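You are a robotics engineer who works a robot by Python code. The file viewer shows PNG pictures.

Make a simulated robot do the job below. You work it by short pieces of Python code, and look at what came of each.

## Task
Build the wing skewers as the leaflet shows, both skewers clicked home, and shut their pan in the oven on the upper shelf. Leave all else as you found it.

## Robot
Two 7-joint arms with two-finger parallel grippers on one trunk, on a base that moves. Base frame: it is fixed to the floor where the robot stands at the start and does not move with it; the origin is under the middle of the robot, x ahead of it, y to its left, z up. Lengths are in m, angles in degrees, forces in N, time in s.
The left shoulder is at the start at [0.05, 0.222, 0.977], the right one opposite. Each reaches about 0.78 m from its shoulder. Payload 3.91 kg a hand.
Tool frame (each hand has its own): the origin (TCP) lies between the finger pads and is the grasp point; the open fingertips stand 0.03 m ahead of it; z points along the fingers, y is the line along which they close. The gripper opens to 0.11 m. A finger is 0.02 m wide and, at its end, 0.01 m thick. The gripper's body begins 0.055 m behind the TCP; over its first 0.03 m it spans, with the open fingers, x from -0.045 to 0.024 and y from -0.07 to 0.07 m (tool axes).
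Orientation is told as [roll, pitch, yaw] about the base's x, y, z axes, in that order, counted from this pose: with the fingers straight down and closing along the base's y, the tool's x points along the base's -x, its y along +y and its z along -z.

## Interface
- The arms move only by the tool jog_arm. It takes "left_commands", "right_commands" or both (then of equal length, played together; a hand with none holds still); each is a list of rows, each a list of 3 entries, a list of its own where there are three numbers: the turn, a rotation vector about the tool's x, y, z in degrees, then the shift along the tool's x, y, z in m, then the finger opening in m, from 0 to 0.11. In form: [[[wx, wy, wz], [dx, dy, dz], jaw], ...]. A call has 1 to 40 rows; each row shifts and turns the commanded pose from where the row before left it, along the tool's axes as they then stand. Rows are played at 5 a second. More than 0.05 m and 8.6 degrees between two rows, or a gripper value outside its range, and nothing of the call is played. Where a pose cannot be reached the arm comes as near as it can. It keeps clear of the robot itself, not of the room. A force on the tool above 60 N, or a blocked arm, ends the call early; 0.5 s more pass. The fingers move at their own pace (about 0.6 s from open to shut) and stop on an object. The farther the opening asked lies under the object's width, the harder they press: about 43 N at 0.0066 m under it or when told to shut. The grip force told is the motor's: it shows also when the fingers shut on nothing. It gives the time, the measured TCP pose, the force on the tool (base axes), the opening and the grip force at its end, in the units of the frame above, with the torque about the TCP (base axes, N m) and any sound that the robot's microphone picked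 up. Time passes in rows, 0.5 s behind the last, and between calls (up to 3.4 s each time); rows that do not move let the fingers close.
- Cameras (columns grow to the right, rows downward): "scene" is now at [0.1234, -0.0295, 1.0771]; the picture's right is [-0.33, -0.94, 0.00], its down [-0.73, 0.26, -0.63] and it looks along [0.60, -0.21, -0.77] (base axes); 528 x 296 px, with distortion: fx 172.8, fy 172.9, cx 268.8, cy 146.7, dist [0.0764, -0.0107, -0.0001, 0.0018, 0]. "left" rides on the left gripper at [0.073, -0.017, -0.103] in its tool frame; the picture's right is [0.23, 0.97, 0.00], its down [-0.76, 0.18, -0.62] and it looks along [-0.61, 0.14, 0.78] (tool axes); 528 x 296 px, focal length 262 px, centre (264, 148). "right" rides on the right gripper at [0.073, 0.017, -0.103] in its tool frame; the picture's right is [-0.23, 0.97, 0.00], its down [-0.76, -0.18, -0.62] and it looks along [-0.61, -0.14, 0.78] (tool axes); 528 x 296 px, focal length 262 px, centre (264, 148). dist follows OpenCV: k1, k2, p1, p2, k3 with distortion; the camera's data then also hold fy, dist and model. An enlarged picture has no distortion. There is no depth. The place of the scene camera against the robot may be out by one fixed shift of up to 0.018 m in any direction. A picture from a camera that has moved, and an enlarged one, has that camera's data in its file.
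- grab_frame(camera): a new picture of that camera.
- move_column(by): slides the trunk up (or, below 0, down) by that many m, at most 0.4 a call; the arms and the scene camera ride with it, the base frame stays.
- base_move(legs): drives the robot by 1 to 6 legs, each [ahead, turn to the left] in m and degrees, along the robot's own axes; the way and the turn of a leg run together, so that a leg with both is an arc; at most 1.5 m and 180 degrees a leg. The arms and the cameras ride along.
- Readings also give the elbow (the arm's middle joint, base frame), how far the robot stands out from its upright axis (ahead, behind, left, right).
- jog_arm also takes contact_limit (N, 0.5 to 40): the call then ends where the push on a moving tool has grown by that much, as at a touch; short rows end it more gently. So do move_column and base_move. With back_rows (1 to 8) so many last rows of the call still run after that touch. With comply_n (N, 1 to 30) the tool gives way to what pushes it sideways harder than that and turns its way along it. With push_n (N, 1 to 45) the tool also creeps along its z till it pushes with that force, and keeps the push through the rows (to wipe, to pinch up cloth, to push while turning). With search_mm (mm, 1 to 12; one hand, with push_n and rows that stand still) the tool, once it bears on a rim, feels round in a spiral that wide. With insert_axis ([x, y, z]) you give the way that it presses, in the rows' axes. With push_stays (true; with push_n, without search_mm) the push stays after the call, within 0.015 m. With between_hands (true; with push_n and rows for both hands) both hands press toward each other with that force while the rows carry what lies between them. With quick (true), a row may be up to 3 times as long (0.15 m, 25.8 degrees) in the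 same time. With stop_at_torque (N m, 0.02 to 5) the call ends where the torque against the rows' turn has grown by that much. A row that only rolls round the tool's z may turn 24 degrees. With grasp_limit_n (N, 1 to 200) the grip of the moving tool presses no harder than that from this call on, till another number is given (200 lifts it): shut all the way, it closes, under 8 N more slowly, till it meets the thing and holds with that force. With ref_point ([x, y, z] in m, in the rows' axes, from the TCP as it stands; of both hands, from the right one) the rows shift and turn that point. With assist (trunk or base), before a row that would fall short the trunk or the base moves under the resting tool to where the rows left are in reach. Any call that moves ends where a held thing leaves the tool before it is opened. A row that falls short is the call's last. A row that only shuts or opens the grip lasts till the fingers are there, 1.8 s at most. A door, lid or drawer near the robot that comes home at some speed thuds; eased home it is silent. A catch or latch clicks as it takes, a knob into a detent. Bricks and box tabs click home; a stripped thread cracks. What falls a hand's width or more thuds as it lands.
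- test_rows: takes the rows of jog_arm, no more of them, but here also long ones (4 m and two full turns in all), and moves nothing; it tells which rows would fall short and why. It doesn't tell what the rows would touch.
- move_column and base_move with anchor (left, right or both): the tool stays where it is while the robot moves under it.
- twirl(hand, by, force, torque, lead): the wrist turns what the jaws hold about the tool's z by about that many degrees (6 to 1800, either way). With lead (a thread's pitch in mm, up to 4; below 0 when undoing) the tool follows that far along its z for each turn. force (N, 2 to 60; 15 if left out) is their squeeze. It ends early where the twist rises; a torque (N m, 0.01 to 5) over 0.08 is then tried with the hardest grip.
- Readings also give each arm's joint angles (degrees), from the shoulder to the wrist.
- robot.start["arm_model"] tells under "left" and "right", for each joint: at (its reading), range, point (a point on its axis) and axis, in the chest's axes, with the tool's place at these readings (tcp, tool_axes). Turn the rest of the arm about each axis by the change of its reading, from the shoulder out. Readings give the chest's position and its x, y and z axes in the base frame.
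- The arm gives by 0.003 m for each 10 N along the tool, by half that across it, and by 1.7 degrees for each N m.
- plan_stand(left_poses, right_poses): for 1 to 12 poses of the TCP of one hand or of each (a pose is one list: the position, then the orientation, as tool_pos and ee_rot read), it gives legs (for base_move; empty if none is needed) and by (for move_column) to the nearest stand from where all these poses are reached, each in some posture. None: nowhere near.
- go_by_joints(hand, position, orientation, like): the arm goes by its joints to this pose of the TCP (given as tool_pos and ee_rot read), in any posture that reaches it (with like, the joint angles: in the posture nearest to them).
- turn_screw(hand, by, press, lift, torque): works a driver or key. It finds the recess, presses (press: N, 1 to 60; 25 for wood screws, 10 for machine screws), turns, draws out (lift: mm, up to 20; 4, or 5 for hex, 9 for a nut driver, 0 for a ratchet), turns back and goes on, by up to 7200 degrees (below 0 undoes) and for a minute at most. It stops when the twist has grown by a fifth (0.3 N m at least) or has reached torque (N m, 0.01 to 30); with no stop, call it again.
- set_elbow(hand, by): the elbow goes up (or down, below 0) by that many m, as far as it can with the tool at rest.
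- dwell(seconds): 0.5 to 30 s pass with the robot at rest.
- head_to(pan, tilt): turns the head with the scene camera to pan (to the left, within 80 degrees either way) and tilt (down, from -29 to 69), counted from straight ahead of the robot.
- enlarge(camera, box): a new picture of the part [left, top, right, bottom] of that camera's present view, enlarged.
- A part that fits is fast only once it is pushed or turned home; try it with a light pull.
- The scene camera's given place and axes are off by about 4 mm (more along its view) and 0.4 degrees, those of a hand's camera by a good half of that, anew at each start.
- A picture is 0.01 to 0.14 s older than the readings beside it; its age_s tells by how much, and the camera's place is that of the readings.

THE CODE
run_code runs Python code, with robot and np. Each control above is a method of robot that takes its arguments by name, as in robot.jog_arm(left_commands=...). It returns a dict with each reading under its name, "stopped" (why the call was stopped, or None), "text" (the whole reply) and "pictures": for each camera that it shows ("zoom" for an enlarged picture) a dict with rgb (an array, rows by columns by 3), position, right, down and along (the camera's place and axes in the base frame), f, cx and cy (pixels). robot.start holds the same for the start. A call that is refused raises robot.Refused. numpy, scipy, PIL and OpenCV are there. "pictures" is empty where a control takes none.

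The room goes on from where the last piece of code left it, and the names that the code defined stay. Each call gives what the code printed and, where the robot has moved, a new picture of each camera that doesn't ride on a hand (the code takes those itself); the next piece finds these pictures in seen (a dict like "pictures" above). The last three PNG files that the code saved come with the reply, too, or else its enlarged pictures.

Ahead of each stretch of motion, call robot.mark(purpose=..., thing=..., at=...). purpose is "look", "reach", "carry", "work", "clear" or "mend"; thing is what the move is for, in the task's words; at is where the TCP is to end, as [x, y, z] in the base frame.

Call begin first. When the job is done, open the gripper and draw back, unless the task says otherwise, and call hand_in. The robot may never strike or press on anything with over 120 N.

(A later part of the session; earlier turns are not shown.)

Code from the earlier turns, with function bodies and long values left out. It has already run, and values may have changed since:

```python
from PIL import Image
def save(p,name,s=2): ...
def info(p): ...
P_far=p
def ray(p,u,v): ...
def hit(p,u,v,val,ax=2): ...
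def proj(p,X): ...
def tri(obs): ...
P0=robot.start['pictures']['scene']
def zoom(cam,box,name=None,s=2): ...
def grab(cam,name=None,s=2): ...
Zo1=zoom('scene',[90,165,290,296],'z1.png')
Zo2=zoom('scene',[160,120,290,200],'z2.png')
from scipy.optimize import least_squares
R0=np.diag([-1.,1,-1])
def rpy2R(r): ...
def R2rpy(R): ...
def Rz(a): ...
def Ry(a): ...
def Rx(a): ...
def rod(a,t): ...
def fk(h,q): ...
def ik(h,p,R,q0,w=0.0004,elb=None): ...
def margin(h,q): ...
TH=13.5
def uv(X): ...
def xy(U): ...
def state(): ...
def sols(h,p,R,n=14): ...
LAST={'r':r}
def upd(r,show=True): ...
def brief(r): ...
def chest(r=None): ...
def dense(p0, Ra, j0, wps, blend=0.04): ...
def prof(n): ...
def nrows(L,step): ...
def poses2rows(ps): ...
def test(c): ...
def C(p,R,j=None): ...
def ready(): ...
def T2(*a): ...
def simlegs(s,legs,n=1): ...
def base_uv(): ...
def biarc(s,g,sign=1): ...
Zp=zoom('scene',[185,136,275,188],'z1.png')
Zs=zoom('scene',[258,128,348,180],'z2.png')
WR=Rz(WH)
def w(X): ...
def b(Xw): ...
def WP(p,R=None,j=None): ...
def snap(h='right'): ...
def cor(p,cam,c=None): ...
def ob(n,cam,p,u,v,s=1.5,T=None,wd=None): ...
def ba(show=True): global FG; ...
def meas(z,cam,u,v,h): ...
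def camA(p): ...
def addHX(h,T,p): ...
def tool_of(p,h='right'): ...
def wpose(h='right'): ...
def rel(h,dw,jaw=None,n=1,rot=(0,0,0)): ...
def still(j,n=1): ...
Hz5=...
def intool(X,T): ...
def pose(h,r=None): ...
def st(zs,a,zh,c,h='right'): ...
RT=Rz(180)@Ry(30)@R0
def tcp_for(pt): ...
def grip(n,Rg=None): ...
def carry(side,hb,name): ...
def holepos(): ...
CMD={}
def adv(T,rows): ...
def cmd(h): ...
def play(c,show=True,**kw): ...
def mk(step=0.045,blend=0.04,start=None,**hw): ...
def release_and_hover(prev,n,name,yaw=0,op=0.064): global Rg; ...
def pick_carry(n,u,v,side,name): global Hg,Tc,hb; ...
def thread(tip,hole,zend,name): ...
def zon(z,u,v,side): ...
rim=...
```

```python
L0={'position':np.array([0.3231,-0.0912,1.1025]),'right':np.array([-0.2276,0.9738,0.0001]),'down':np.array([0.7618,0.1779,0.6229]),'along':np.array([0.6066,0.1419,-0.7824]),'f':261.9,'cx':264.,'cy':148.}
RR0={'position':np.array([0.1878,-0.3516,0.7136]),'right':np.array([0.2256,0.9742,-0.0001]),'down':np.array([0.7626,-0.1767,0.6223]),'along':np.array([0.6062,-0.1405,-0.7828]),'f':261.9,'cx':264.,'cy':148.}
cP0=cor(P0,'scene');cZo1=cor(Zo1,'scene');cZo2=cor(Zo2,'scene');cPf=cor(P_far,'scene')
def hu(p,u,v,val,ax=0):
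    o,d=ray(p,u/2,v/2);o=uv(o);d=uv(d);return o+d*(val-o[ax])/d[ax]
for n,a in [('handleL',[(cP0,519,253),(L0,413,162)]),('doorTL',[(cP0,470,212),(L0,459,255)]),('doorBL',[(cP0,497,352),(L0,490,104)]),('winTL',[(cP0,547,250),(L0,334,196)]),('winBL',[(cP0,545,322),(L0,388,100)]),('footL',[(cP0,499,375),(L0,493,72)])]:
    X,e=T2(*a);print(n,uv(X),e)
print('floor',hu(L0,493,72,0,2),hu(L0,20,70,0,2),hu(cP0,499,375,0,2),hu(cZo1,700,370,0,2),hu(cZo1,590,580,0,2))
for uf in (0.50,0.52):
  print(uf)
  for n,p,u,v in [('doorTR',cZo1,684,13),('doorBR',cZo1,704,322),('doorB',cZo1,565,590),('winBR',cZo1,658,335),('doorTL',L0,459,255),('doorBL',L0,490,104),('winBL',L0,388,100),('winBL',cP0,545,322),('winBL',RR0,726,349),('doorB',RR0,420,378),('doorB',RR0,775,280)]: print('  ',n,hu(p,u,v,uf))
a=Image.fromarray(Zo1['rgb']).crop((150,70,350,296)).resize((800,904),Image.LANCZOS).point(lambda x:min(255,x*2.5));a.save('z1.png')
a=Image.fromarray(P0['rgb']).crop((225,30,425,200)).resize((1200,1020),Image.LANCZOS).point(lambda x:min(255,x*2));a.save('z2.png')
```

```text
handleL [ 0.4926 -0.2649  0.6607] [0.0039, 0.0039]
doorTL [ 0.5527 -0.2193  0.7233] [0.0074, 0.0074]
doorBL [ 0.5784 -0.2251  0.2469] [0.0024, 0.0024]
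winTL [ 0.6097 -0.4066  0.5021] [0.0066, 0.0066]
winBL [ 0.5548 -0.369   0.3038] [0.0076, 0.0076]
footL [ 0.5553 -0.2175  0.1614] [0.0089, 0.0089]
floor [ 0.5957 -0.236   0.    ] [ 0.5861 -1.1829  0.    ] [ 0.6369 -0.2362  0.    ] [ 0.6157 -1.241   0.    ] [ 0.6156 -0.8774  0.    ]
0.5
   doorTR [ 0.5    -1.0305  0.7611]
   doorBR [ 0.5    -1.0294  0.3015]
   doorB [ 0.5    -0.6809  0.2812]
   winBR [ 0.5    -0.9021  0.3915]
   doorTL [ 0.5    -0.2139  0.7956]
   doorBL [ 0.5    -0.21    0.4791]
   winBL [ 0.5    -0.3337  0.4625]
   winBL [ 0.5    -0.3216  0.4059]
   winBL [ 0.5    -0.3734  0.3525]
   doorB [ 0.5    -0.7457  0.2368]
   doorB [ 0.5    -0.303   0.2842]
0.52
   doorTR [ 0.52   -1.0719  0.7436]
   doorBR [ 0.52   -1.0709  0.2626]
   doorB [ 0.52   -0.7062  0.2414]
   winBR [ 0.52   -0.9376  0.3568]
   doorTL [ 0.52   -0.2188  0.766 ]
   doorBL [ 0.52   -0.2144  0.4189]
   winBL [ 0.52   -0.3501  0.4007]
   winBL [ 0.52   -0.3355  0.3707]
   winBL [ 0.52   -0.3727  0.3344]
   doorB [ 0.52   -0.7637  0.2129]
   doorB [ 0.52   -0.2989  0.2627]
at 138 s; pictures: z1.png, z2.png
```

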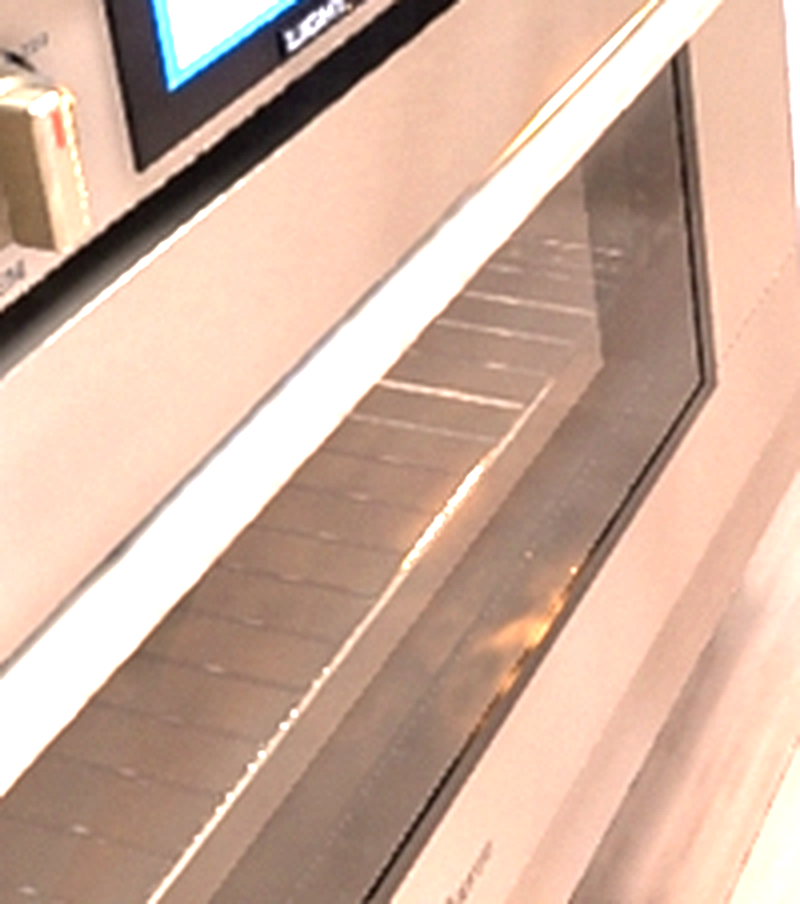

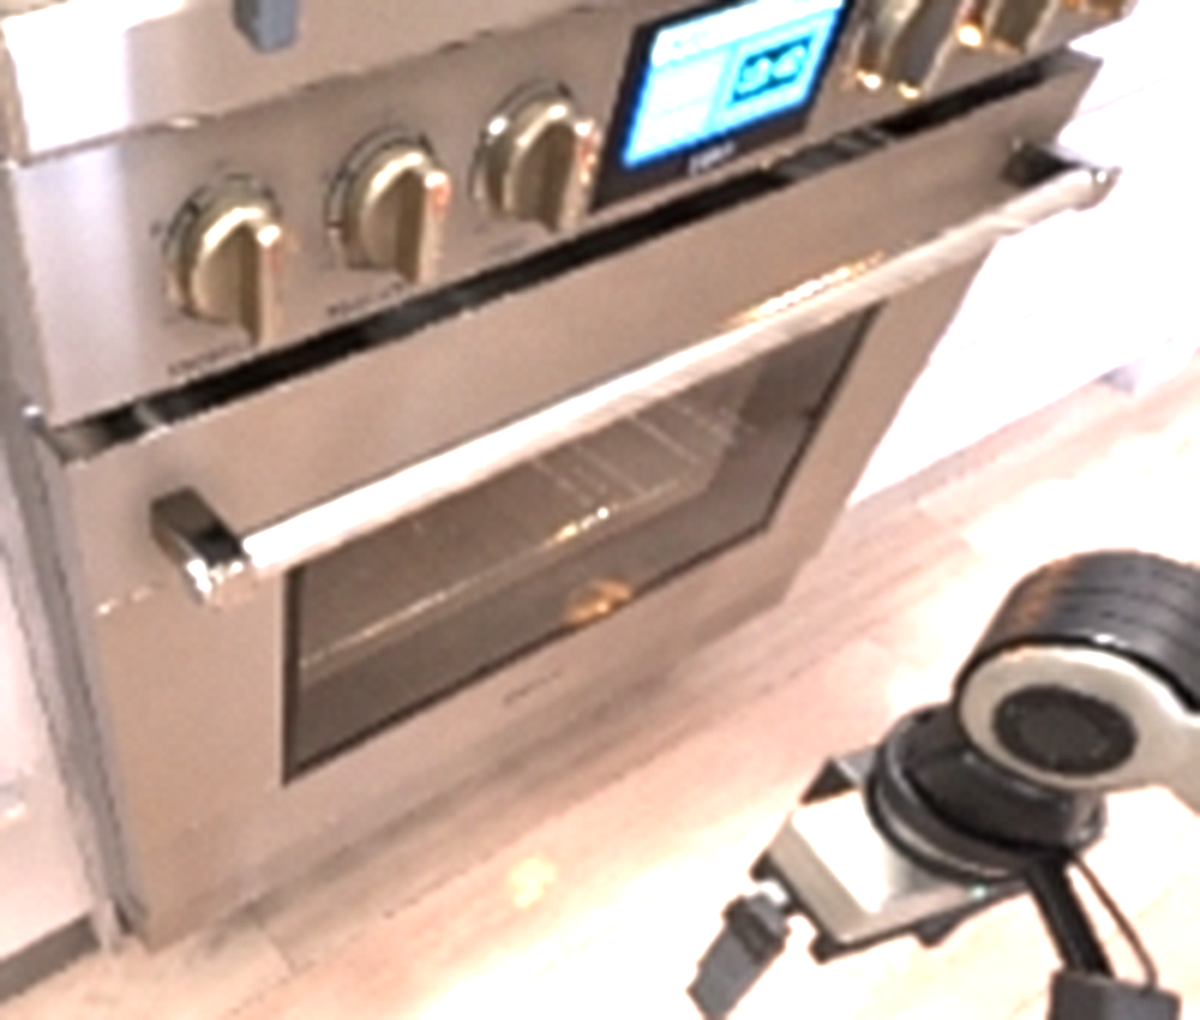

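```python
RP=Rz(180)@Ry(48)@R0
p0=wpose()[0]
robot.mark(purpose="clear",thing="second green piece",at=b([0.41,-0.16,1.07]).tolist())
play({'right_commands':still(0.058)},False)
r=play(mk(step=0.04,blend=0.02,right=[WP(p0+[-0.055,0,0.055],RT),WP([0.41,-0.16,1.07],RP)]),grasp_limit_n=200)
print(r['stands out'],w(r['right_elbow']))
Zdone=zoom('scene',[180,95,290,190],'z1.png')
Zdone2=zoom('scene',[185,125,275,187],'z2.png')
```

```text
t 140.9 stopped None base [0.0634, -2.1106, -75.2] chest [0.0647, -2.1075, 1.2197]
  left [ 0.4479 -2.3792  1.0914] [  0.    0.1 -75.2] F [0.2 0.3 0.3] T [ 0.02 -0.01  0.  ] w 0.1101 g 0.0 q [100.  73. -88. 120.  98. -98.  48.]
  right [ 0.004  -2.5422  1.0712] [ -0.1  48.1 103.2] F [ 0.  -0.1 -0.4] T [0.   0.02 0.03] w 0.0577 g 0.0 q [ 85.  55. -91. 143.  36. -90. -89.]
  > right joints allow a turn about the tool's z of: [340.0, -120.0]
[0.435, 0.293, 0.563, 0.512] [ 0.2502 -0.4473  1.2028]
at 141 s; pictures: scene, z1.png, z2.png
```

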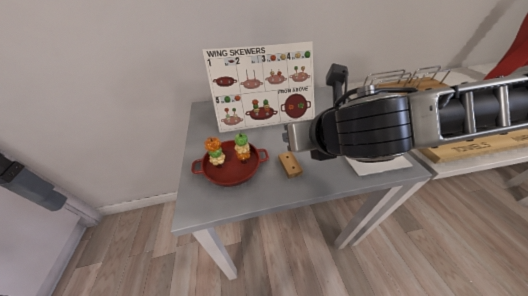

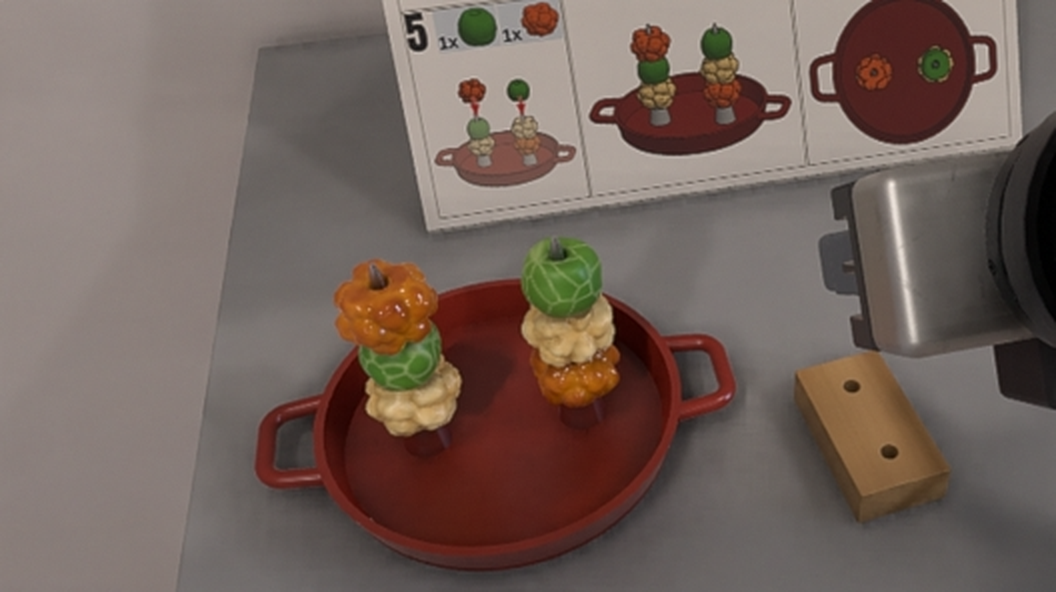

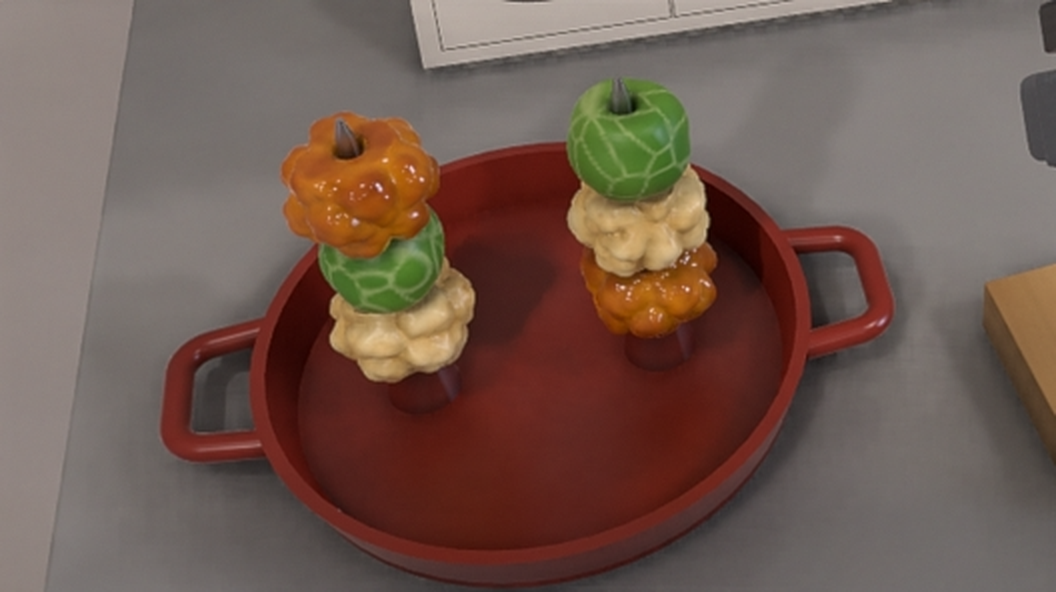

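```python
def Rdir(z,y):
    z=np.array(z,float);z/=np.linalg.norm(z);y=np.array(y,float);y=y-z*(y@z);y/=np.linalg.norm(y);return np.array([np.cross(y,z),y,z]).T
def Rbar(pitch,yaw,sg):
    # room axes; tool points to +u, pitched down; yaw about the closing axis toward +v
    return Ry(pitch)@Rdir([np.cos(np.radians(yaw)),np.sin(np.radians(yaw)),0],[0,0,sg])
HG=np.array([0.59,0,0.19]);HB=np.array([-0.10,0,0.47])
def hpos(a,v): return HG+Ry(-a)@HB+[0,v,0]
def toch(st_,p,R,zc=0.76): 
    Q=Rz(st_[2]);return Q.T@(np.array(p)-[st_[0],st_[1],zc]),Q.T@R
for st_ in [(0.08,-1.47,20),(0.05,-1.47,30)]:
  for sg in (1,-1):
    print(st_,sg,'cam side',Rbar(0,0,sg)[:,0])
    for nm,p,R in [('d0',hpos(0,-1.02),Rbar(25,10,sg)),('d35',hpos(35,-1.02),Rbar(20,10,sg)),('d70',hpos(70,-1.02),Rbar(10,10,sg)),('r0',[0.62,-0.9,0.48],Rbar(10,25,sg)),('r1',[0.3,-0.9,0.48],Rbar(10,25,sg))]:
        o=sols('left',*toch(st_,p,R),8)
        print('  ',nm,[(round(m),q.round().tolist(),(Rz(st_[2])@fk('left',q)[2][3]+[st_[0],st_[1],0.76]).round(2).tolist()) for m,q in o[:2]])
```

```text
(0.08, -1.47, 20) 1 cam side [0. 1. 0.]
   d0 [(25, [61.0, 71.0, -61.0, 119.0, 35.0, -46.0, -40.0], [0.05, -0.95, 0.71]), (25, [25.0, 41.0, -7.0, 119.0, 34.0, -68.0, -76.0], [0.09, -1.02, 0.56])]
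   d35 [(9, [30.0, 108.0, -96.0, 135.0, -77.0, -46.0, 54.0], [-0.08, -0.99, 0.82]), (9, [-52.0, 21.0, 38.0, 135.0, -101.0, 29.0, 46.0], [-0.18, -1.2, 0.58])]
   d70 [(36, [-15.0, 55.0, -73.0, 62.0, -108.0, -79.0, 82.0], [-0.07, -1.04, 0.58]), (32, [-34.0, 10.0, 33.0, 62.0, -39.0, 65.0, -49.0], [-0.11, -1.24, 0.51])]
   r0 [(52, [43.0, 32.0, -45.0, 54.0, -47.0, -16.0, 6.0], [0.18, -1.04, 0.58]), (47, [37.0, 24.0, -22.0, 54.0, -28.0, -9.0, -33.0], [0.18, -1.08, 0.55])]
   r1 [(35, [25.0, 90.0, -81.0, 109.0, 113.0, 53.0, -123.0], [-0.04, -0.96, 0.74]), (35, [-29.0, 89.0, -27.0, 109.0, -67.0, -52.0, 57.0], [-0.04, -0.96, 0.74])]
(0.08, -1.47, 20) -1 cam side [ 0. -1.  0.]
   d0 [(25, [78.0, 73.0, -81.0, 119.0, 33.0, -43.0, 146.0], [0.05, -0.95, 0.74]), (25, [37.0, 62.0, -30.0, 119.0, 37.0, -54.0, 125.0], [0.06, -0.97, 0.65])]
   d35 [(9, [12.0, 108.0, -81.0, 135.0, 104.0, 51.0, 55.0], [-0.06, -0.98, 0.83]), (9, [-40.0, 7.0, 44.0, 135.0, -104.0, 48.0, -140.0], [-0.13, -1.26, 0.52])]
   d70 [(40, [-26.0, 52.0, -53.0, 62.0, 59.0, 73.0, 85.0], [-0.1, -1.06, 0.58]), (37, [-29.0, 50.0, -45.0, 62.0, 53.0, 70.0, 87.0], [-0.11, -1.07, 0.58])]
   r0 [(39, [35.0, 16.0, -6.0, 54.0, 13.0, -8.0, 90.0], [0.19, -1.11, 0.54]), (32, [44.0, 32.0, -47.0, 54.0, 132.0, 16.0, 8.0], [0.18, -1.04, 0.58])]
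   r1 [(35, [22.0, 90.0, -79.0, 109.0, -67.0, -53.0, -123.0], [-0.04, -0.96, 0.74]), (35, [42.0, 90.0, -98.0, 109.0, -67.0, -53.0, -123.0], [-0.04, -0.96, 0.74])]
(0.05, -1.47, 30) 1 cam side [0. 1. 0.]
   d0 [(21, [63.0, 47.0, -59.0, 104.0, -143.0, 49.0, 126.0], [0.05, -0.98, 0.67]), (15, [42.0, 27.0, -23.0, 104.0, -149.0, 65.0, 99.0], [0.09, -1.05, 0.57])]
   d35 [(13, [57.0, 92.0, -103.0, 131.0, 126.0, 30.0, -149.0], [-0.16, -0.99, 0.75]), (13, [43.0, 92.0, -90.0, 131.0, -54.0, -30.0, 31.0], [-0.16, -0.99, 0.75])]
   d70 [(47, [2.0, 55.0, -82.0, 66.0, -112.0, -68.0, 81.0], [-0.13, -1.05, 0.57]), (43, [-23.0, 44.0, -32.0, 66.0, 31.0, 53.0, -84.0], [-0.18, -1.11, 0.55])]
   r0 []
   r1 [(42, [11.0, 69.0, -46.0, 102.0, -61.0, -30.0, 35.0], [-0.12, -1.0, 0.65]), (42, [11.0, 69.0, -46.0, 102.0, -61.0, -29.0, 35.0], [-0.12, -1.0, 0.65])]
(0.05, -1.47, 30) -1 cam side [ 0. -1.  0.]
   d0 [(40, [54.0, 42.0, -46.0, 104.0, 36.0, -54.0, 118.0], [0.06, -0.99, 0.64]), (40, [38.0, 17.0, -14.0, 104.0, 27.0, -70.0, 89.0], [0.11, -1.08, 0.55])]
   d35 [(13, [26.0, 92.0, -73.0, 131.0, 125.0, 31.0, 32.0], [-0.16, -0.99, 0.76]), (13, [76.0, 92.0, -122.0, 131.0, 126.0, 29.0, 30.0], [-0.17, -0.99, 0.75])]
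   d70 [(52, [-14.0, 51.0, -52.0, 66.0, 48.0, 58.0, 88.0], [-0.16, -1.08, 0.56]), (51, [-15.0, 50.0, -51.0, 66.0, 47.0, 58.0, 88.0], [-0.16, -1.08, 0.56])]
   r0 []
   r1 [(42, [-10.0, 37.0, 2.0, 102.0, 28.0, -10.0, 95.0], [-0.13, -1.11, 0.52]), (42, [-9.0, 27.0, 10.0, 102.0, 54.0, -17.0, 59.0], [-0.11, -1.14, 0.5])]
at 141 s; pictures: none, as the robot has not moved
```

```python
def turn_straight_arc(s,g,La=0.3,t0=None):
    d=np.degrees(np.arctan2(g[1]-s[1],g[0]-s[0]));wr=lambda a:(a+180)%360-180
    t0=wr(d-s[2]) if t0 is None else t0
    def f(z):
        e=simlegs(s,[[0,z[0]],[z[1],0],[La,z[2]]])[-1]-g;e[2]=wr(e[2])/100;return e
    z=least_squares(f,[t0,0.4,wr(g[2]-d)]).x;return [[0,float(z[0])],[float(z[1]),0],[La,float(z[2])]]
G=np.array([0.075,-1.48,22])
legs=turn_straight_arc(base_uv(),G);print(legs)
robot.mark(purpose="reach",thing="oven door",at=xy([0.49,-1.0,0.66]).tolist())
upd(robot.base_move(legs=legs));CMD.clear();print(base_uv())
upd(robot.head_to(pan=30,tilt=48),False)
S2=grab('scene','scene.png',3)
```

```text
[[0, 144.26356767504313], [0.4872395477613624, 0], [0.3, -33.56356767512975]]
t 151.6 stopped None base [0.4444, -1.4325, 32.8] chest [0.4457, -1.4337, 1.2182]
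  left [ 0.5857 -0.9836  1.0922] [ 0.1  0.  32.6] F [ 0.   0.9 -0.3] T [0.01 0.01 0.01] w 0.1101 g 0.1 q [100.  73. -88. 120.  98. -98.  48.]
  right [ 0.8787 -1.3565  1.0702] [   0.2   48.1 -148.8] F [ 0.4  0.5 -0.2] T [-0.01  0.    0.03] w 0.0577 g 0.1 q [ 85.  54. -91. 143.  36. -90. -89.]
[ 0.0977 -1.4967 19.3   ]
at 153 s; pictures: scene, scene.png
```

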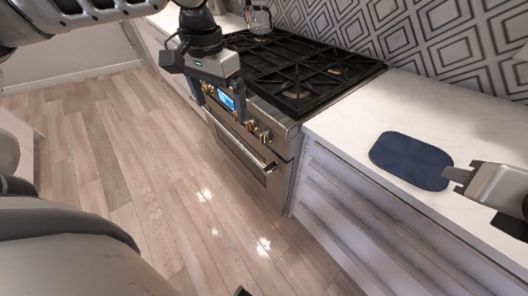

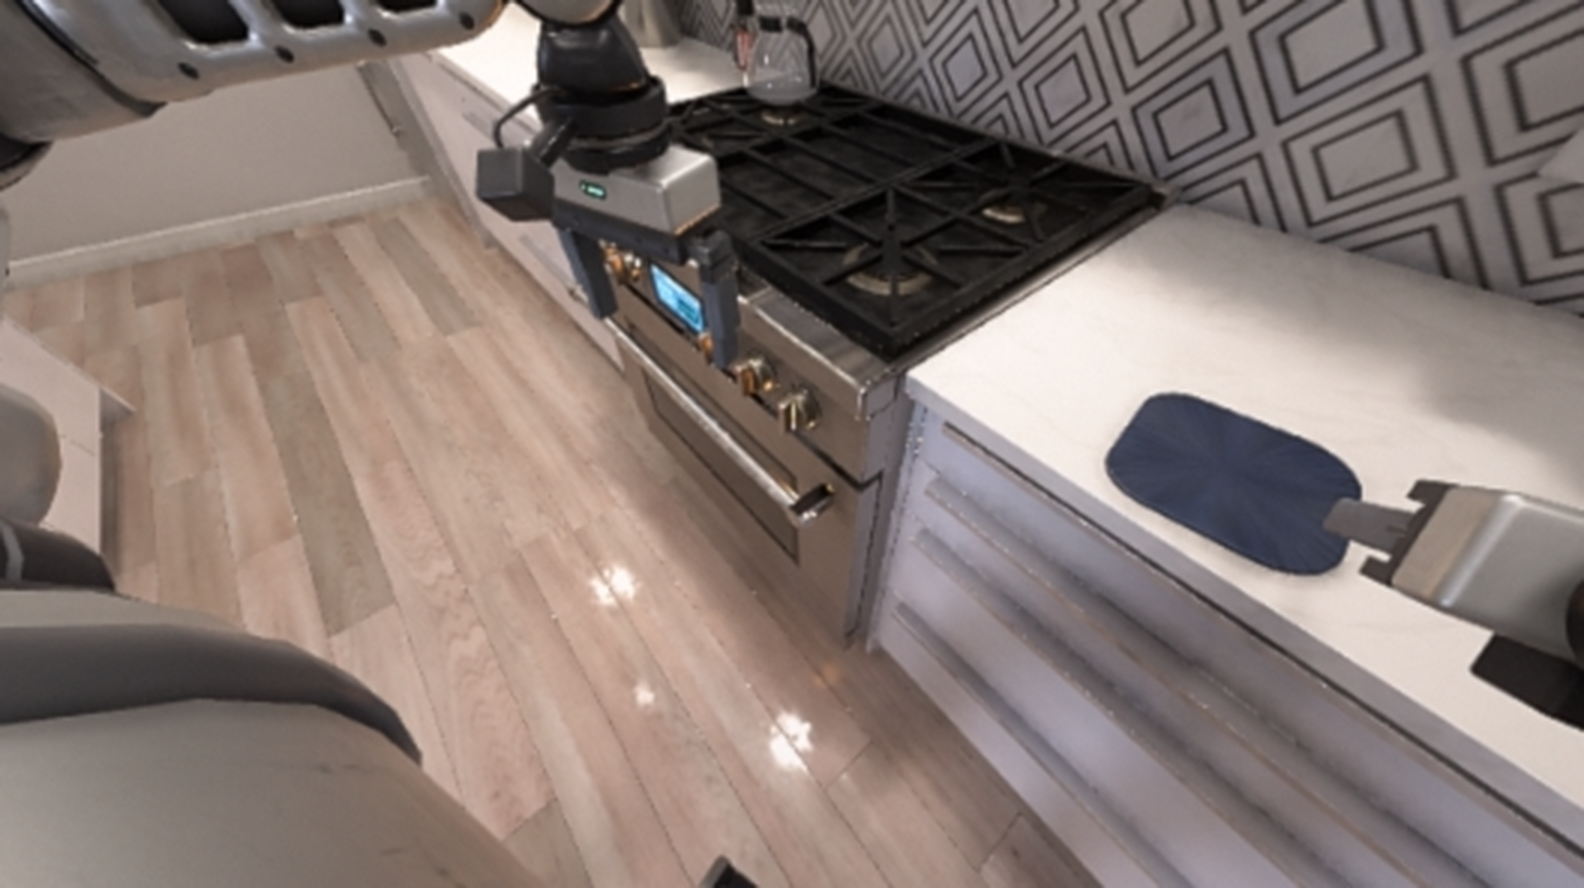

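```python
Zd1=zoom('scene',[232,118,340,182],'z1.png')
Zd2=zoom('scene',[232,168,340,230],'z2.png')
L2=grab('left','z3.png')
print(uv(pose('right')[0]),uv(pose('left')[0]),uv(LAST['r']['right_elbow']))
```

```text
[ 0.5379 -1.5237  1.0703] [ 0.34   -1.0931  1.0921] [ 0.47   -1.848   1.1992]
at 153 s; pictures: z1.png, z2.png, z3.png
```

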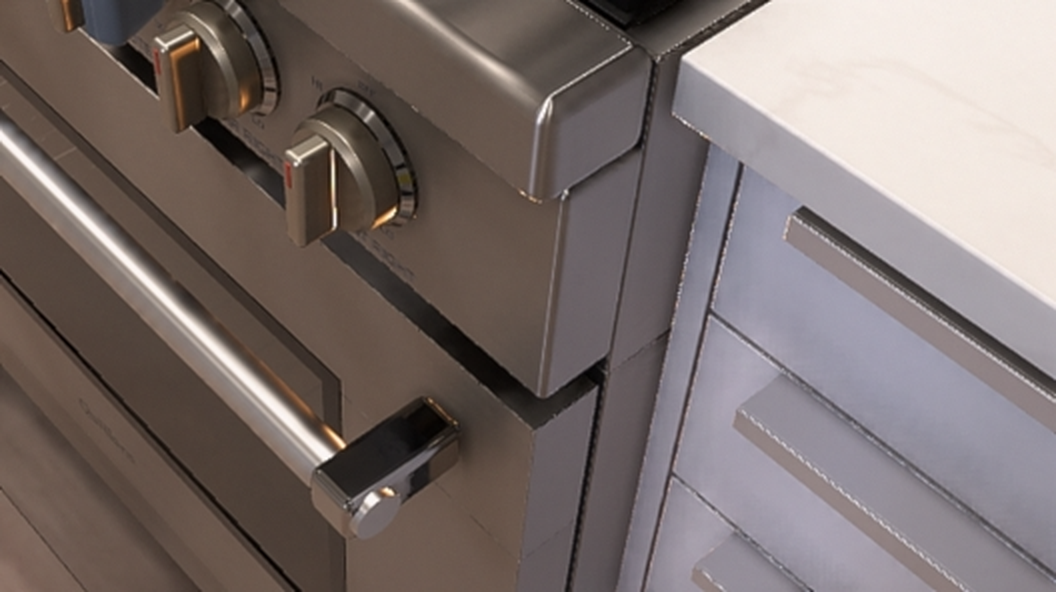

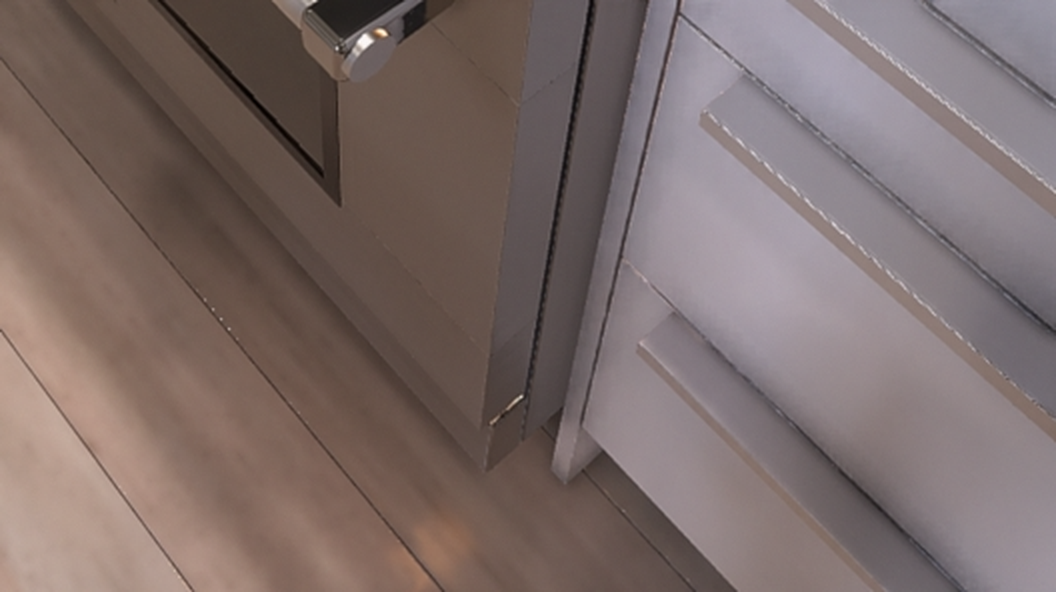

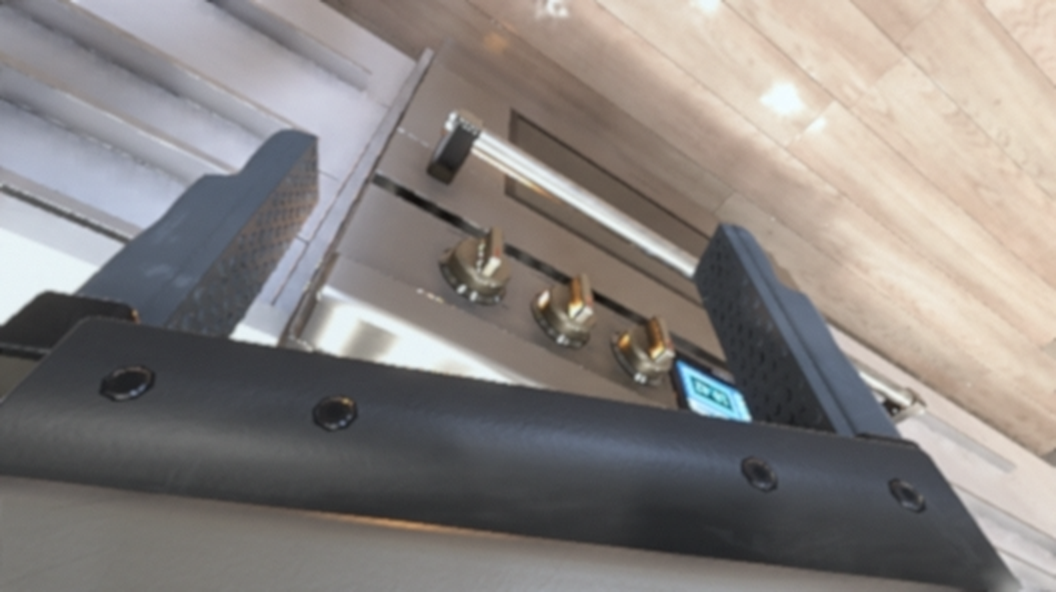

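```python
SH_W=WR.T@(cor(Zs,'scene')['position']-Zs['position']);print(SH_W)
def cs(p,mode='robot',hd=None):
    q=cor(p,'scene')
    if hd is None: cR=chest()[1]
    else: cR=Rz(hd)
    if mode=='robot': q['position']=p['position']+cR@Rz(-1.3)@SH_W
    if mode=='world': q['position']=p['position']+WR@SH_W
    return q
for mode in ('cam','robot','world'):
    a1,a2,o1,o2,p0_,s2=cs(Zd1,mode),cs(Zd2,mode),cs(Zo1,mode,0),cs(Zo2,mode,0),cs(P0,mode,0),cs(S2,mode)
    print(mode)
    for n,a in [('doorTR',[(a1,533,431),(o2,541,346),(L2,373,183)]),('doorBR',[(a2,488,424),(o1,704,322)]),('winBR',[(a2,341,206),(o1,658,335),(L2,511,108)]),('winTR',[(a1,342,379),(L2,504,194)]),('barR',[(a1,376,515),(L2,449,123)]),('kickR',[(a2,486,472),(o1,702,368)]),('doorTL',[(p0_,470,212),(L0,459,255)]),('winBL',[(p0_,545,322),(L0,388,100),(RR0,726,349)]),('barL',[(p0_,519,253),(L0,415,162),(L2,920,407)])]:
        X,e=T2(*a);print('  ',n,uv(X),e)
```

```text
[ 0.0163  0.0007 -0.0133]
cam
   doorTR [ 0.5444 -1.1285  0.7257] [0.0101, 0.0036, 0.0114]
   doorBR [ 0.5458 -1.1216  0.2153] [0.0013, 0.0013]
   winBR [ 0.5446 -0.9872  0.3116] [0.0084, 0.0032, 0.0101]
   winTR [ 0.518  -1.0111  0.6738] [0.0008, 0.0008]
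   barR [ 0.4647 -1.1003  0.7081] [0.0022, 0.0022]
   kickR [ 0.5519 -1.122   0.1271] [0.0012, 0.0012]
   doorTL [ 0.5527 -0.2193  0.7233] [0.0074, 0.0074]
   winBL [ 0.5564 -0.3706  0.3007] [0.0079, 0.0072, 0.0012]
   barL [ 0.4948 -0.265   0.658 ] [0.0029, 0.0036, 0.001]
robot
   doorTR [ 0.5593 -1.1291  0.7088] [0.0078, 0.0034, 0.009]
   doorBR [ 0.5624 -1.1236  0.1895] [0.002, 0.002]
   winBR [ 0.5575 -0.9847  0.2887] [0.0074, 0.0045, 0.0109]
   winTR [ 0.5341 -1.0053  0.6498] [0.0037, 0.0037]
   barR [ 0.4773 -1.0993  0.6887] [0.0025, 0.0025]
   kickR [ 0.5686 -1.1241  0.0996] [0.0007, 0.0007]
   doorTL [ 0.5499 -0.218   0.728 ] [0.008, 0.008]
   winBL [ 0.5573 -0.3706  0.3006] [0.0086, 0.0078, 0.001]
   barL [ 0.4952 -0.2648  0.6587] [0.0041, 0.0041, 0.0007]
world
   doorTR [ 0.55   -1.1401  0.7077] [0.007, 0.0049, 0.0118]
   doorBR [ 0.5504 -1.1437  0.1825] [0.0017, 0.0017]
   winBR [ 0.5484 -0.9961  0.2869] [0.0024, 0.0015, 0.0037]
   winTR [ 0.5533 -0.9925  0.5946] [0.0021, 0.0021]
   barR [ 0.4908 -1.0955  0.638 ] [0.0034, 0.0034]
   kickR [ 0.5566 -1.1442  0.092 ] [0.001, 0.001]
   doorTL [ 0.5508 -0.2271  0.7195] [0.001, 0.001]
   winBL [ 0.5463 -0.3731  0.3096] [0.0039, 0.0032, 0.0015]
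   barL [ 0.4904 -0.2713  0.6592] [0.0074, 0.0046, 0.0047]
at 153 s; pictures: none, as the robot has not moved
```

```python
def cs(p):
    q=cor(p,'scene');q['position']=0.25*q['position']+0.75*(p['position']+WR@SH_W);return q
a1,a2,o1,o2,p0_,s2=[cs(x) for x in (Zd1,Zd2,Zo1,Zo2,P0,S2)]
for n,a in [('doorTR',[(a1,533,431),(o2,541,346)]),('doorBR',[(a2,488,424),(o1,704,322)]),('knob',[(a1,288,176),(o2,520,277)]),('knob2',[(a1,158,65),(o2,457,322)]),('barjoin',[(a1,330,463),(o2,570,447),(L2,478,141)]),('brk',[(a1,424,397),(o2,510,420),(L2,448,184)])]:
    X,e=T2(*a);print('  ',n,uv(X),e)
print('door back top',hu(a1,598,386,-1.14,1),'front',hu(a1,533,431,-1.14,1),'bot',hu(a2,488,424,-1.14,1),hu(a2,523,397,-1.14,1),'panel',hu(a1,542,398,-1.14,1),hu(a1,535,200,-1.14,1))
for vv in(-1.09,-1.1,-1.11): print('bar end',hu(a1,376,515,vv,1))
print('bar',hu(a1,0,148,0.66,2),hu(a1,300,436,0.66,2),hu(L2,690,267,0.66,2),hu(L2,490,148,0.66,2),hu(L0,10,160,0.66,2),hu(o1,215,590,0.66,2),hu(o1,690,90,0.66,2))
print('counter',hu(a1,683,58,0.92,2),'cab foot',hu(a2,566,485,0,2),'drawer handle',hu(a1,786,222,-1.21,1),hu(a1,803,207,-1.21,1))
```

```text
doorTR [ 0.5437 -1.1362  0.7099] [0.0014, 0.0014]
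   doorBR [ 0.5492 -1.1382  0.1907] [0.0016, 0.0016]
   knob [ 0.5    -1.0176  0.8154] [0.0019, 0.0019]
   knob2 [ 0.501  -0.9185  0.8142] [0.0018, 0.0018]
   barjoin [ 0.487  -1.0599  0.6544] [0.0031, 0.001, 0.0027]
   brk [ 0.5421 -1.0669  0.6697] [0.003, 0.0021, 0.0015]
door back top [ 0.5813 -1.14    0.7137] front [ 0.5383 -1.14    0.7166] bot [ 0.5482 -1.14    0.1993] [ 0.5815 -1.14    0.1908] panel [ 0.5418 -1.14    0.7383] [ 0.5232 -1.14    0.8766]
bar end [ 0.487  -1.09    0.6416]
bar end [ 0.4783 -1.1     0.6617]
bar end [ 0.4697 -1.11    0.6817]
bar [ 0.4792 -0.7632  0.66  ] [ 0.4809 -1.0392  0.66  ] [ 0.4881 -0.7599  0.66  ] [ 0.4867 -1.048   0.66  ] [ 0.4869 -0.6287  0.66  ] [ 0.4885 -0.3961  0.66  ] [ 0.4826 -1.007   0.66  ]
counter [ 0.5841 -1.1518  0.92  ] cab foot [ 0.6235 -1.1625  0.    ] drawer handle [ 0.5848 -1.21    0.8776] [ 0.5941 -1.21    0.8793]
at 153 s; pictures: none, as the robot has not moved
```

```python
UR=Rz(TH)
def UP(p,R=None,j=None): return (xy(p),None if R is None else UR@R,j)
def upose(h):
    p,R=pose(h);R=UR.T@R;return uv(p),R[:,2],R[:,1]
def ustat(h='left'):
    r=LAST['r'];print('  U',h,*upose(h),'F',uv(r.get(h+'_mean force',r[h+'_contact_force'])).round(1),'T',uv(r[h+'_torque']).round(2),'elb',uv(r[h+'_elbow']).round(3))
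BAR=np.array([0.486,-0.995,0.656]);Rb=Rbar(32,5,-1)
pre=BAR-Rb[:,2]*0.075
robot.mark(purpose="reach",thing="oven door",at=xy(BAR).tolist())
c=mk(step=0.047,left=[UP(pre+[0,0,0.455],Rb,0.055)],right=[C([0.30,-0.20,-0.32],RP,0.03)])
t=test(c)
if 'every row' in t['text']:
    r=play(c);ustat('left');ustat('right');print(r['trunk travel left (down, up)'])
    if uv(r['right_elbow'])[0]<0.48:
        r=upd(robot.move_column(by=-0.4));CMD.clear()
        r=upd(robot.move_column(by=max(-0.055,r['trunk travel left (down, up)'][0])));ustat('left');ustat('right');print(r['stands out'])
        L3=grab('left','z1.png');S3=grab('scene','z2.png',2)
```

```text
{'left_commands': 14, 'right_commands': 14} right hand would fall short: row 2, 3, 4, 5, 6, 7, 8, 9, 10, 11, 12, 13 (row 2: joint 4 at its end (1 is at the shoulder); short by 0.01 m and 0.0 degrees; another posture of the arm reaches the last pose; with assist the robot looks for a place from which the rows are in reach)
at 153 s; pictures: scene
```

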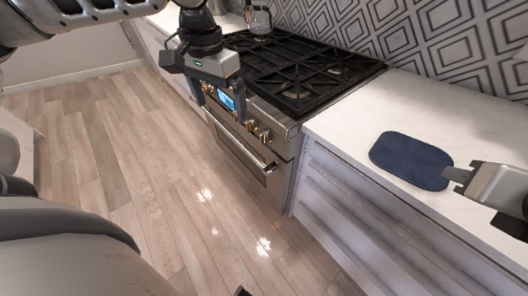

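```python
c=mk(step=0.047,left=[UP(pre+[0,0,0.455],Rb,0.055)],right=[C([0.35,-0.13,-0.27],RT,0.03)])
t=test(c)
if 'every row' in t['text']:
    r=play(c);ustat('left');ustat('right');print(r['trunk travel left (down, up)'])
    if uv(r['right_elbow'])[0]<0.485:
        r=upd(robot.move_column(by=-0.4));CMD.clear()
        r=upd(robot.move_column(by=max(-0.055,r['trunk travel left (down, up)'][0])));ustat('left');ustat('right');print(r['stands out'])
        L3=grab('left','z1.png');S3=grab('scene','z2.png',2)
```

```text
{'left_commands': 14, 'right_commands': 14} every row is in reach
t 156.7 stopped None base [0.4448, -1.4322, 32.8] chest [0.4457, -1.4334, 1.2182]
  left [ 0.6444 -0.8754  1.15  ] [-58.2  -2.6 107.9] F [-1.3 -0.1 -0.4] T [0.   0.02 0.01] w 0.0541 g 0.1 q [ 92.  94. -85. 123.  72. -40. 112.]
  right [ 0.8108 -1.3554  0.9479] [   0.    30.2 -147.3] F [ 0.8  0.1 -0.1] T [0.02 0.01 0.02] w 0.0307 g 0.1 q [ 71.  45. -99. 138.  34. -89. -83.]
  > left joints allow a turn about the tool's z of: [280.0, -60.0]
  > right joints allow a turn about the tool's z of: [320.0, -130.0]
  U left [ 0.4222 -1.0012  1.1496] [ 0.8451  0.0893 -0.5271] [-0.5291 -0.0022 -0.8486] F [-1.3  0.2 -0.4] T [0.   0.02 0.01] elb [-0.023 -0.992  1.22 ]
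  U right [ 0.4719 -1.5071  0.948 ] [ 0.4744  0.1647 -0.8648] [ 0.3283 -0.9446  0.0001] F [ 0.8 -0.1 -0.1] T [0.02 0.01 0.02] elb [ 0.48  -1.805  1.141]
[-0.461, 0.021]
t 161.9 stopped None base [0.4448, -1.4322, 32.8] chest [0.4453, -1.4321, 0.8191]
  left [ 0.6447 -0.8744  0.7503] [-58.2  -2.6 107.9] F [ 0.8 -0.1  0.3] T [-0.01  0.02  0.  ] w 0.0541 g 0.1 q [ 95.  94. -88. 122.  72. -41. 112.]
  right [ 0.8101 -1.3537  0.5495] [   0.    30.2 -147.3] F [-0.6  0.2  0.2] T [0.   0.02 0.02] w 0.0307 g 0.0 q [ 72.  45. -99. 138.  35. -88. -83.]
t 163.2 stopped None base [0.4448, -1.4322, 32.8] chest [0.4456, -1.4326, 0.7662]
  left [ 0.6435 -0.8754  0.6948] [-58.2  -2.6 107.9] F [ 0.4  0.3 -0.7] T [0.   0.02 0.03] w 0.0541 g 0.1 q [100.  94. -93. 123.  72. -41. 112.]
  right [ 0.8097 -1.3548  0.4936] [   0.    30.2 -147.4] F [ 0.7 -0.5 -0.9] T [-0.05  0.    0.  ] w 0.0307 g 0.0 q [ 72.  45. -99. 138.  34. -88. -83.]
  U left [ 0.4216 -1.0011  0.6953] [ 0.8445  0.0898 -0.528 ] [-0.5299 -0.0023 -0.848 ] F [ 0.5  0.2 -0.7] T [0.   0.02 0.03] elb [-0.025 -0.987  0.764]
  U right [ 0.4713 -1.5065  0.4941] [ 0.4751  0.1648 -0.8644] [ 0.3275 -0.9448 -0.0001] F [ 0.6 -0.6 -0.9] T [-0.05  0.01  0.  ] elb [ 0.485 -1.807  0.69 ]
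[0.514, 0.293, 0.581, 0.481]
at 163 s; pictures: scene, z1.png, z2.png
```

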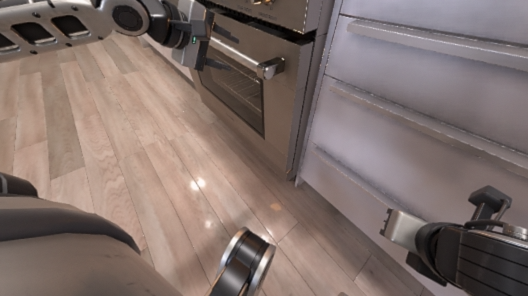

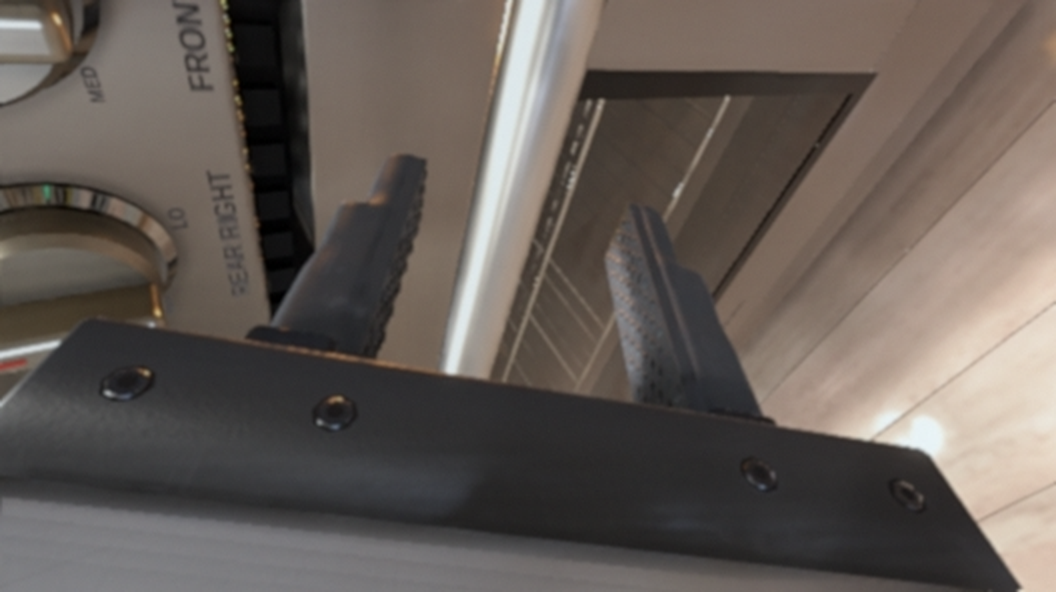

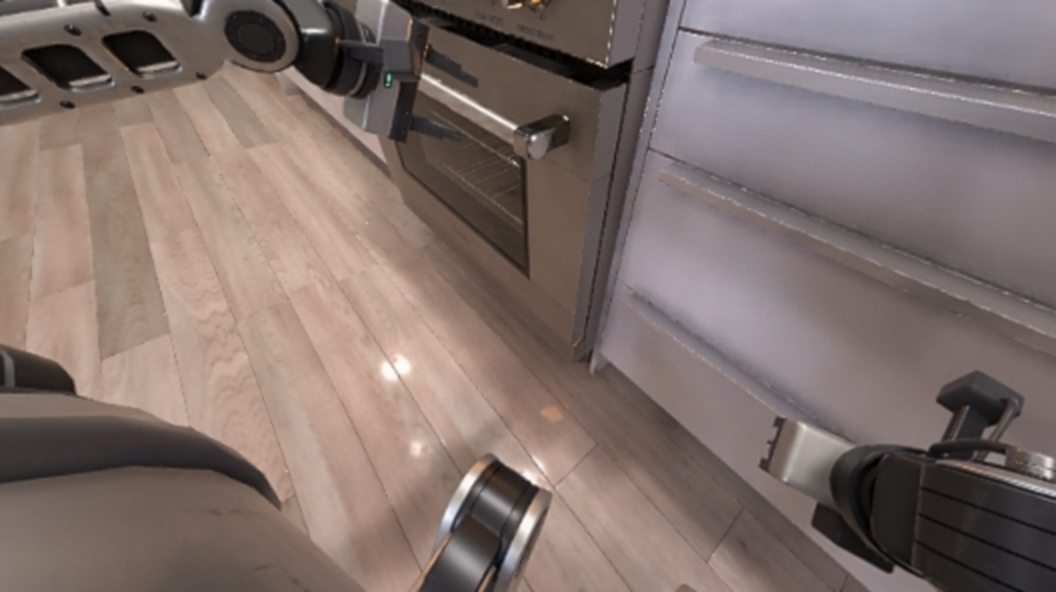

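```python
Zd3=zoom('scene',[195,10,335,100],'z1.png')
Zd4=zoom('scene',[200,90,340,195],'z2.png')
def plane(p,a,c):
    o,d1=ray(p,a[0]/2,a[1]/2);_,d2=ray(p,c[0]/2,c[1]/2);n=np.cross(d1,d2);return uv(o),uv(n/np.linalg.norm(n))
o,n=plane(L3,(558,0),(466,375));print(n)
for uu in (0.48,0.486,0.492): print(uu,o[2]-(n[0]*(uu-o[0])+n[1]*(-0.995-o[1]))/n[2])
cp,cR=chest()
for zz in (0.2,0.3,0.4): print('knee',cR.T@(hit(cs(S3),250,240,zz)-cp))
```

```text
[0.603  0.001  0.7977]
0.48 0.6628018673634969
0.486 0.6582665895128397
0.492 0.6537313116621823
knee [ 0.231   0.178  -0.5662]
knee [ 0.2139  0.1565 -0.4662]
knee [ 0.1967  0.1351 -0.3662]
at 163 s; pictures: z1.png, z2.png
```

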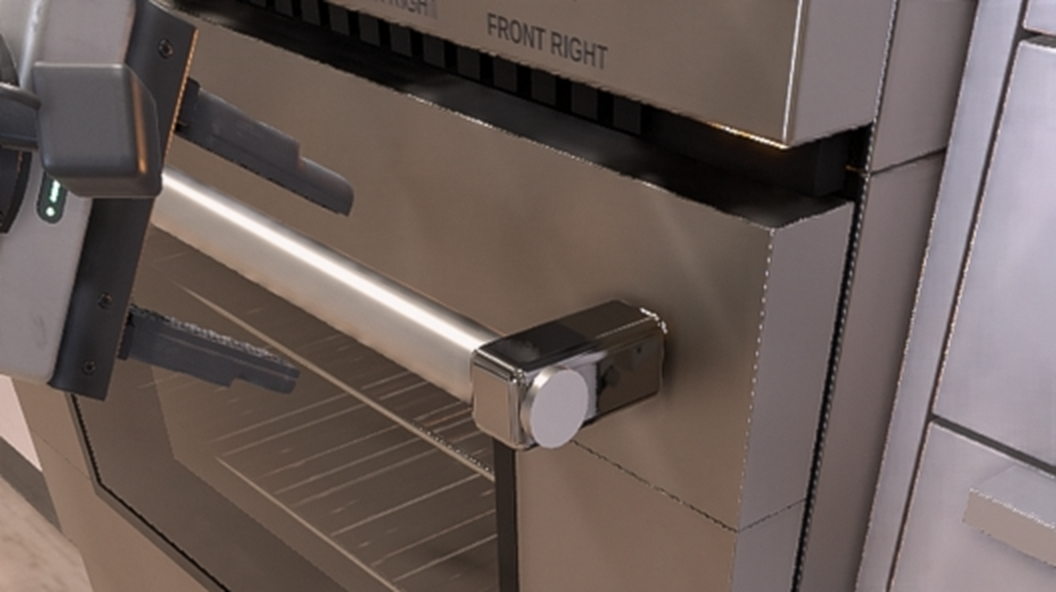

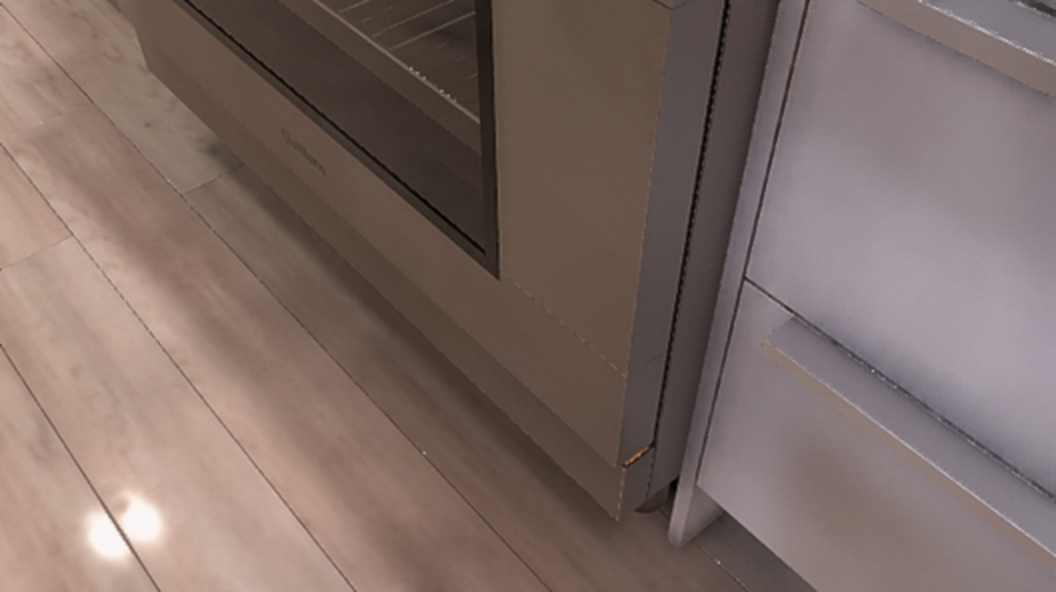

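```python
a3,a4=cs(Zd3),cs(Zd4)
for n,a in [('doorTR',[(a1,533,431),(o2,541,346),(a3,773,231)]),('doorTRb',[(a1,598,386),(a3,852,203)]),('doorBR',[(a2,488,424),(o1,704,322),(a4,620,468)]),('barend',[(a1,376,515),(a3,558,407)]),('winBR',[(a2,341,206),(o1,658,335),(a4,500,280),(L3,878,73)]),('winBL',[(p0_,545,322),(L0,388,100),(a3,97,494)])]:
    X,e=T2(*a);print('  ',n,uv(X),e)
def line_uz(pl,vv=-0.8):
    A=np.array([[n[0],n[2]] for o,n in pl]);B=np.array([n@o-n[1]*vv for o,n in pl]);s_=np.linalg.lstsq(A,B,rcond=None)[0];return s_,A@s_-B,[n.round(3) for o,n in pl]
print('bar',line_uz([plane(L3,(558,0),(466,375)),plane(a3,(165,205),(470,365)),plane(a1,(0,148),(300,436))],-1.0))
print('upper',line_uz([plane(L3,(603,101),(507,380)),plane(a3,(180,292),(490,473))]))
print('lower',line_uz([plane(L3,(727,98),(578,388)),plane(a3,(220,458),(397,591)),plane(o1,(572,335),(378,590))]))
Tl=pose('left');print(proj(a3,[Tl[0]+Tl[1]@np.array([0.0095,s_*0.028,0.03]) for s_ in (1,-1)])*2)
```

```text
doorTR [ 0.5437 -1.1362  0.7099] [0.0013, 0.0014, 0.0001]
   doorTRb [ 0.5829 -1.1382  0.7108] [0.0005, 0.0005]
   doorBR [ 0.5486 -1.1383  0.1899] [0.0025, 0.0008, 0.0018]
   barend [ 0.4816 -1.0965  0.6544] [0.0002, 0.0002]
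   winBR [ 0.5466 -0.9928  0.2939] [0.0011, 0.0003, 0.001, 0.0022]
   winBL [ 0.5506 -0.3749  0.2997] [0.0014, 0.0026, 0.0022]
bar (array([0.4826, 0.6562]), array([-0.0037, -0.0035, -0.0002]), [array([0.603, 0.001, 0.798]), array([-0.58 , -0.003, -0.814]), array([-0.916, -0.006, -0.401])])
upper (array([0.6552, 0.4621]), array([ 0., -0.]), [array([ 0.701, -0.003,  0.713]), array([-0.648, -0.007, -0.762])])
lower (array([0.6506, 0.3115]), array([-0.0005,  0.0003,  0.0008]), [array([ 0.833, -0.006,  0.554]), array([-0.777,  0.014, -0.63 ]), array([ 0.812, -0.003,  0.583])])
[[311.588  363.466 ]
 [360.079  209.6852]]
at 163 s; pictures: none, as the robot has not moved
```

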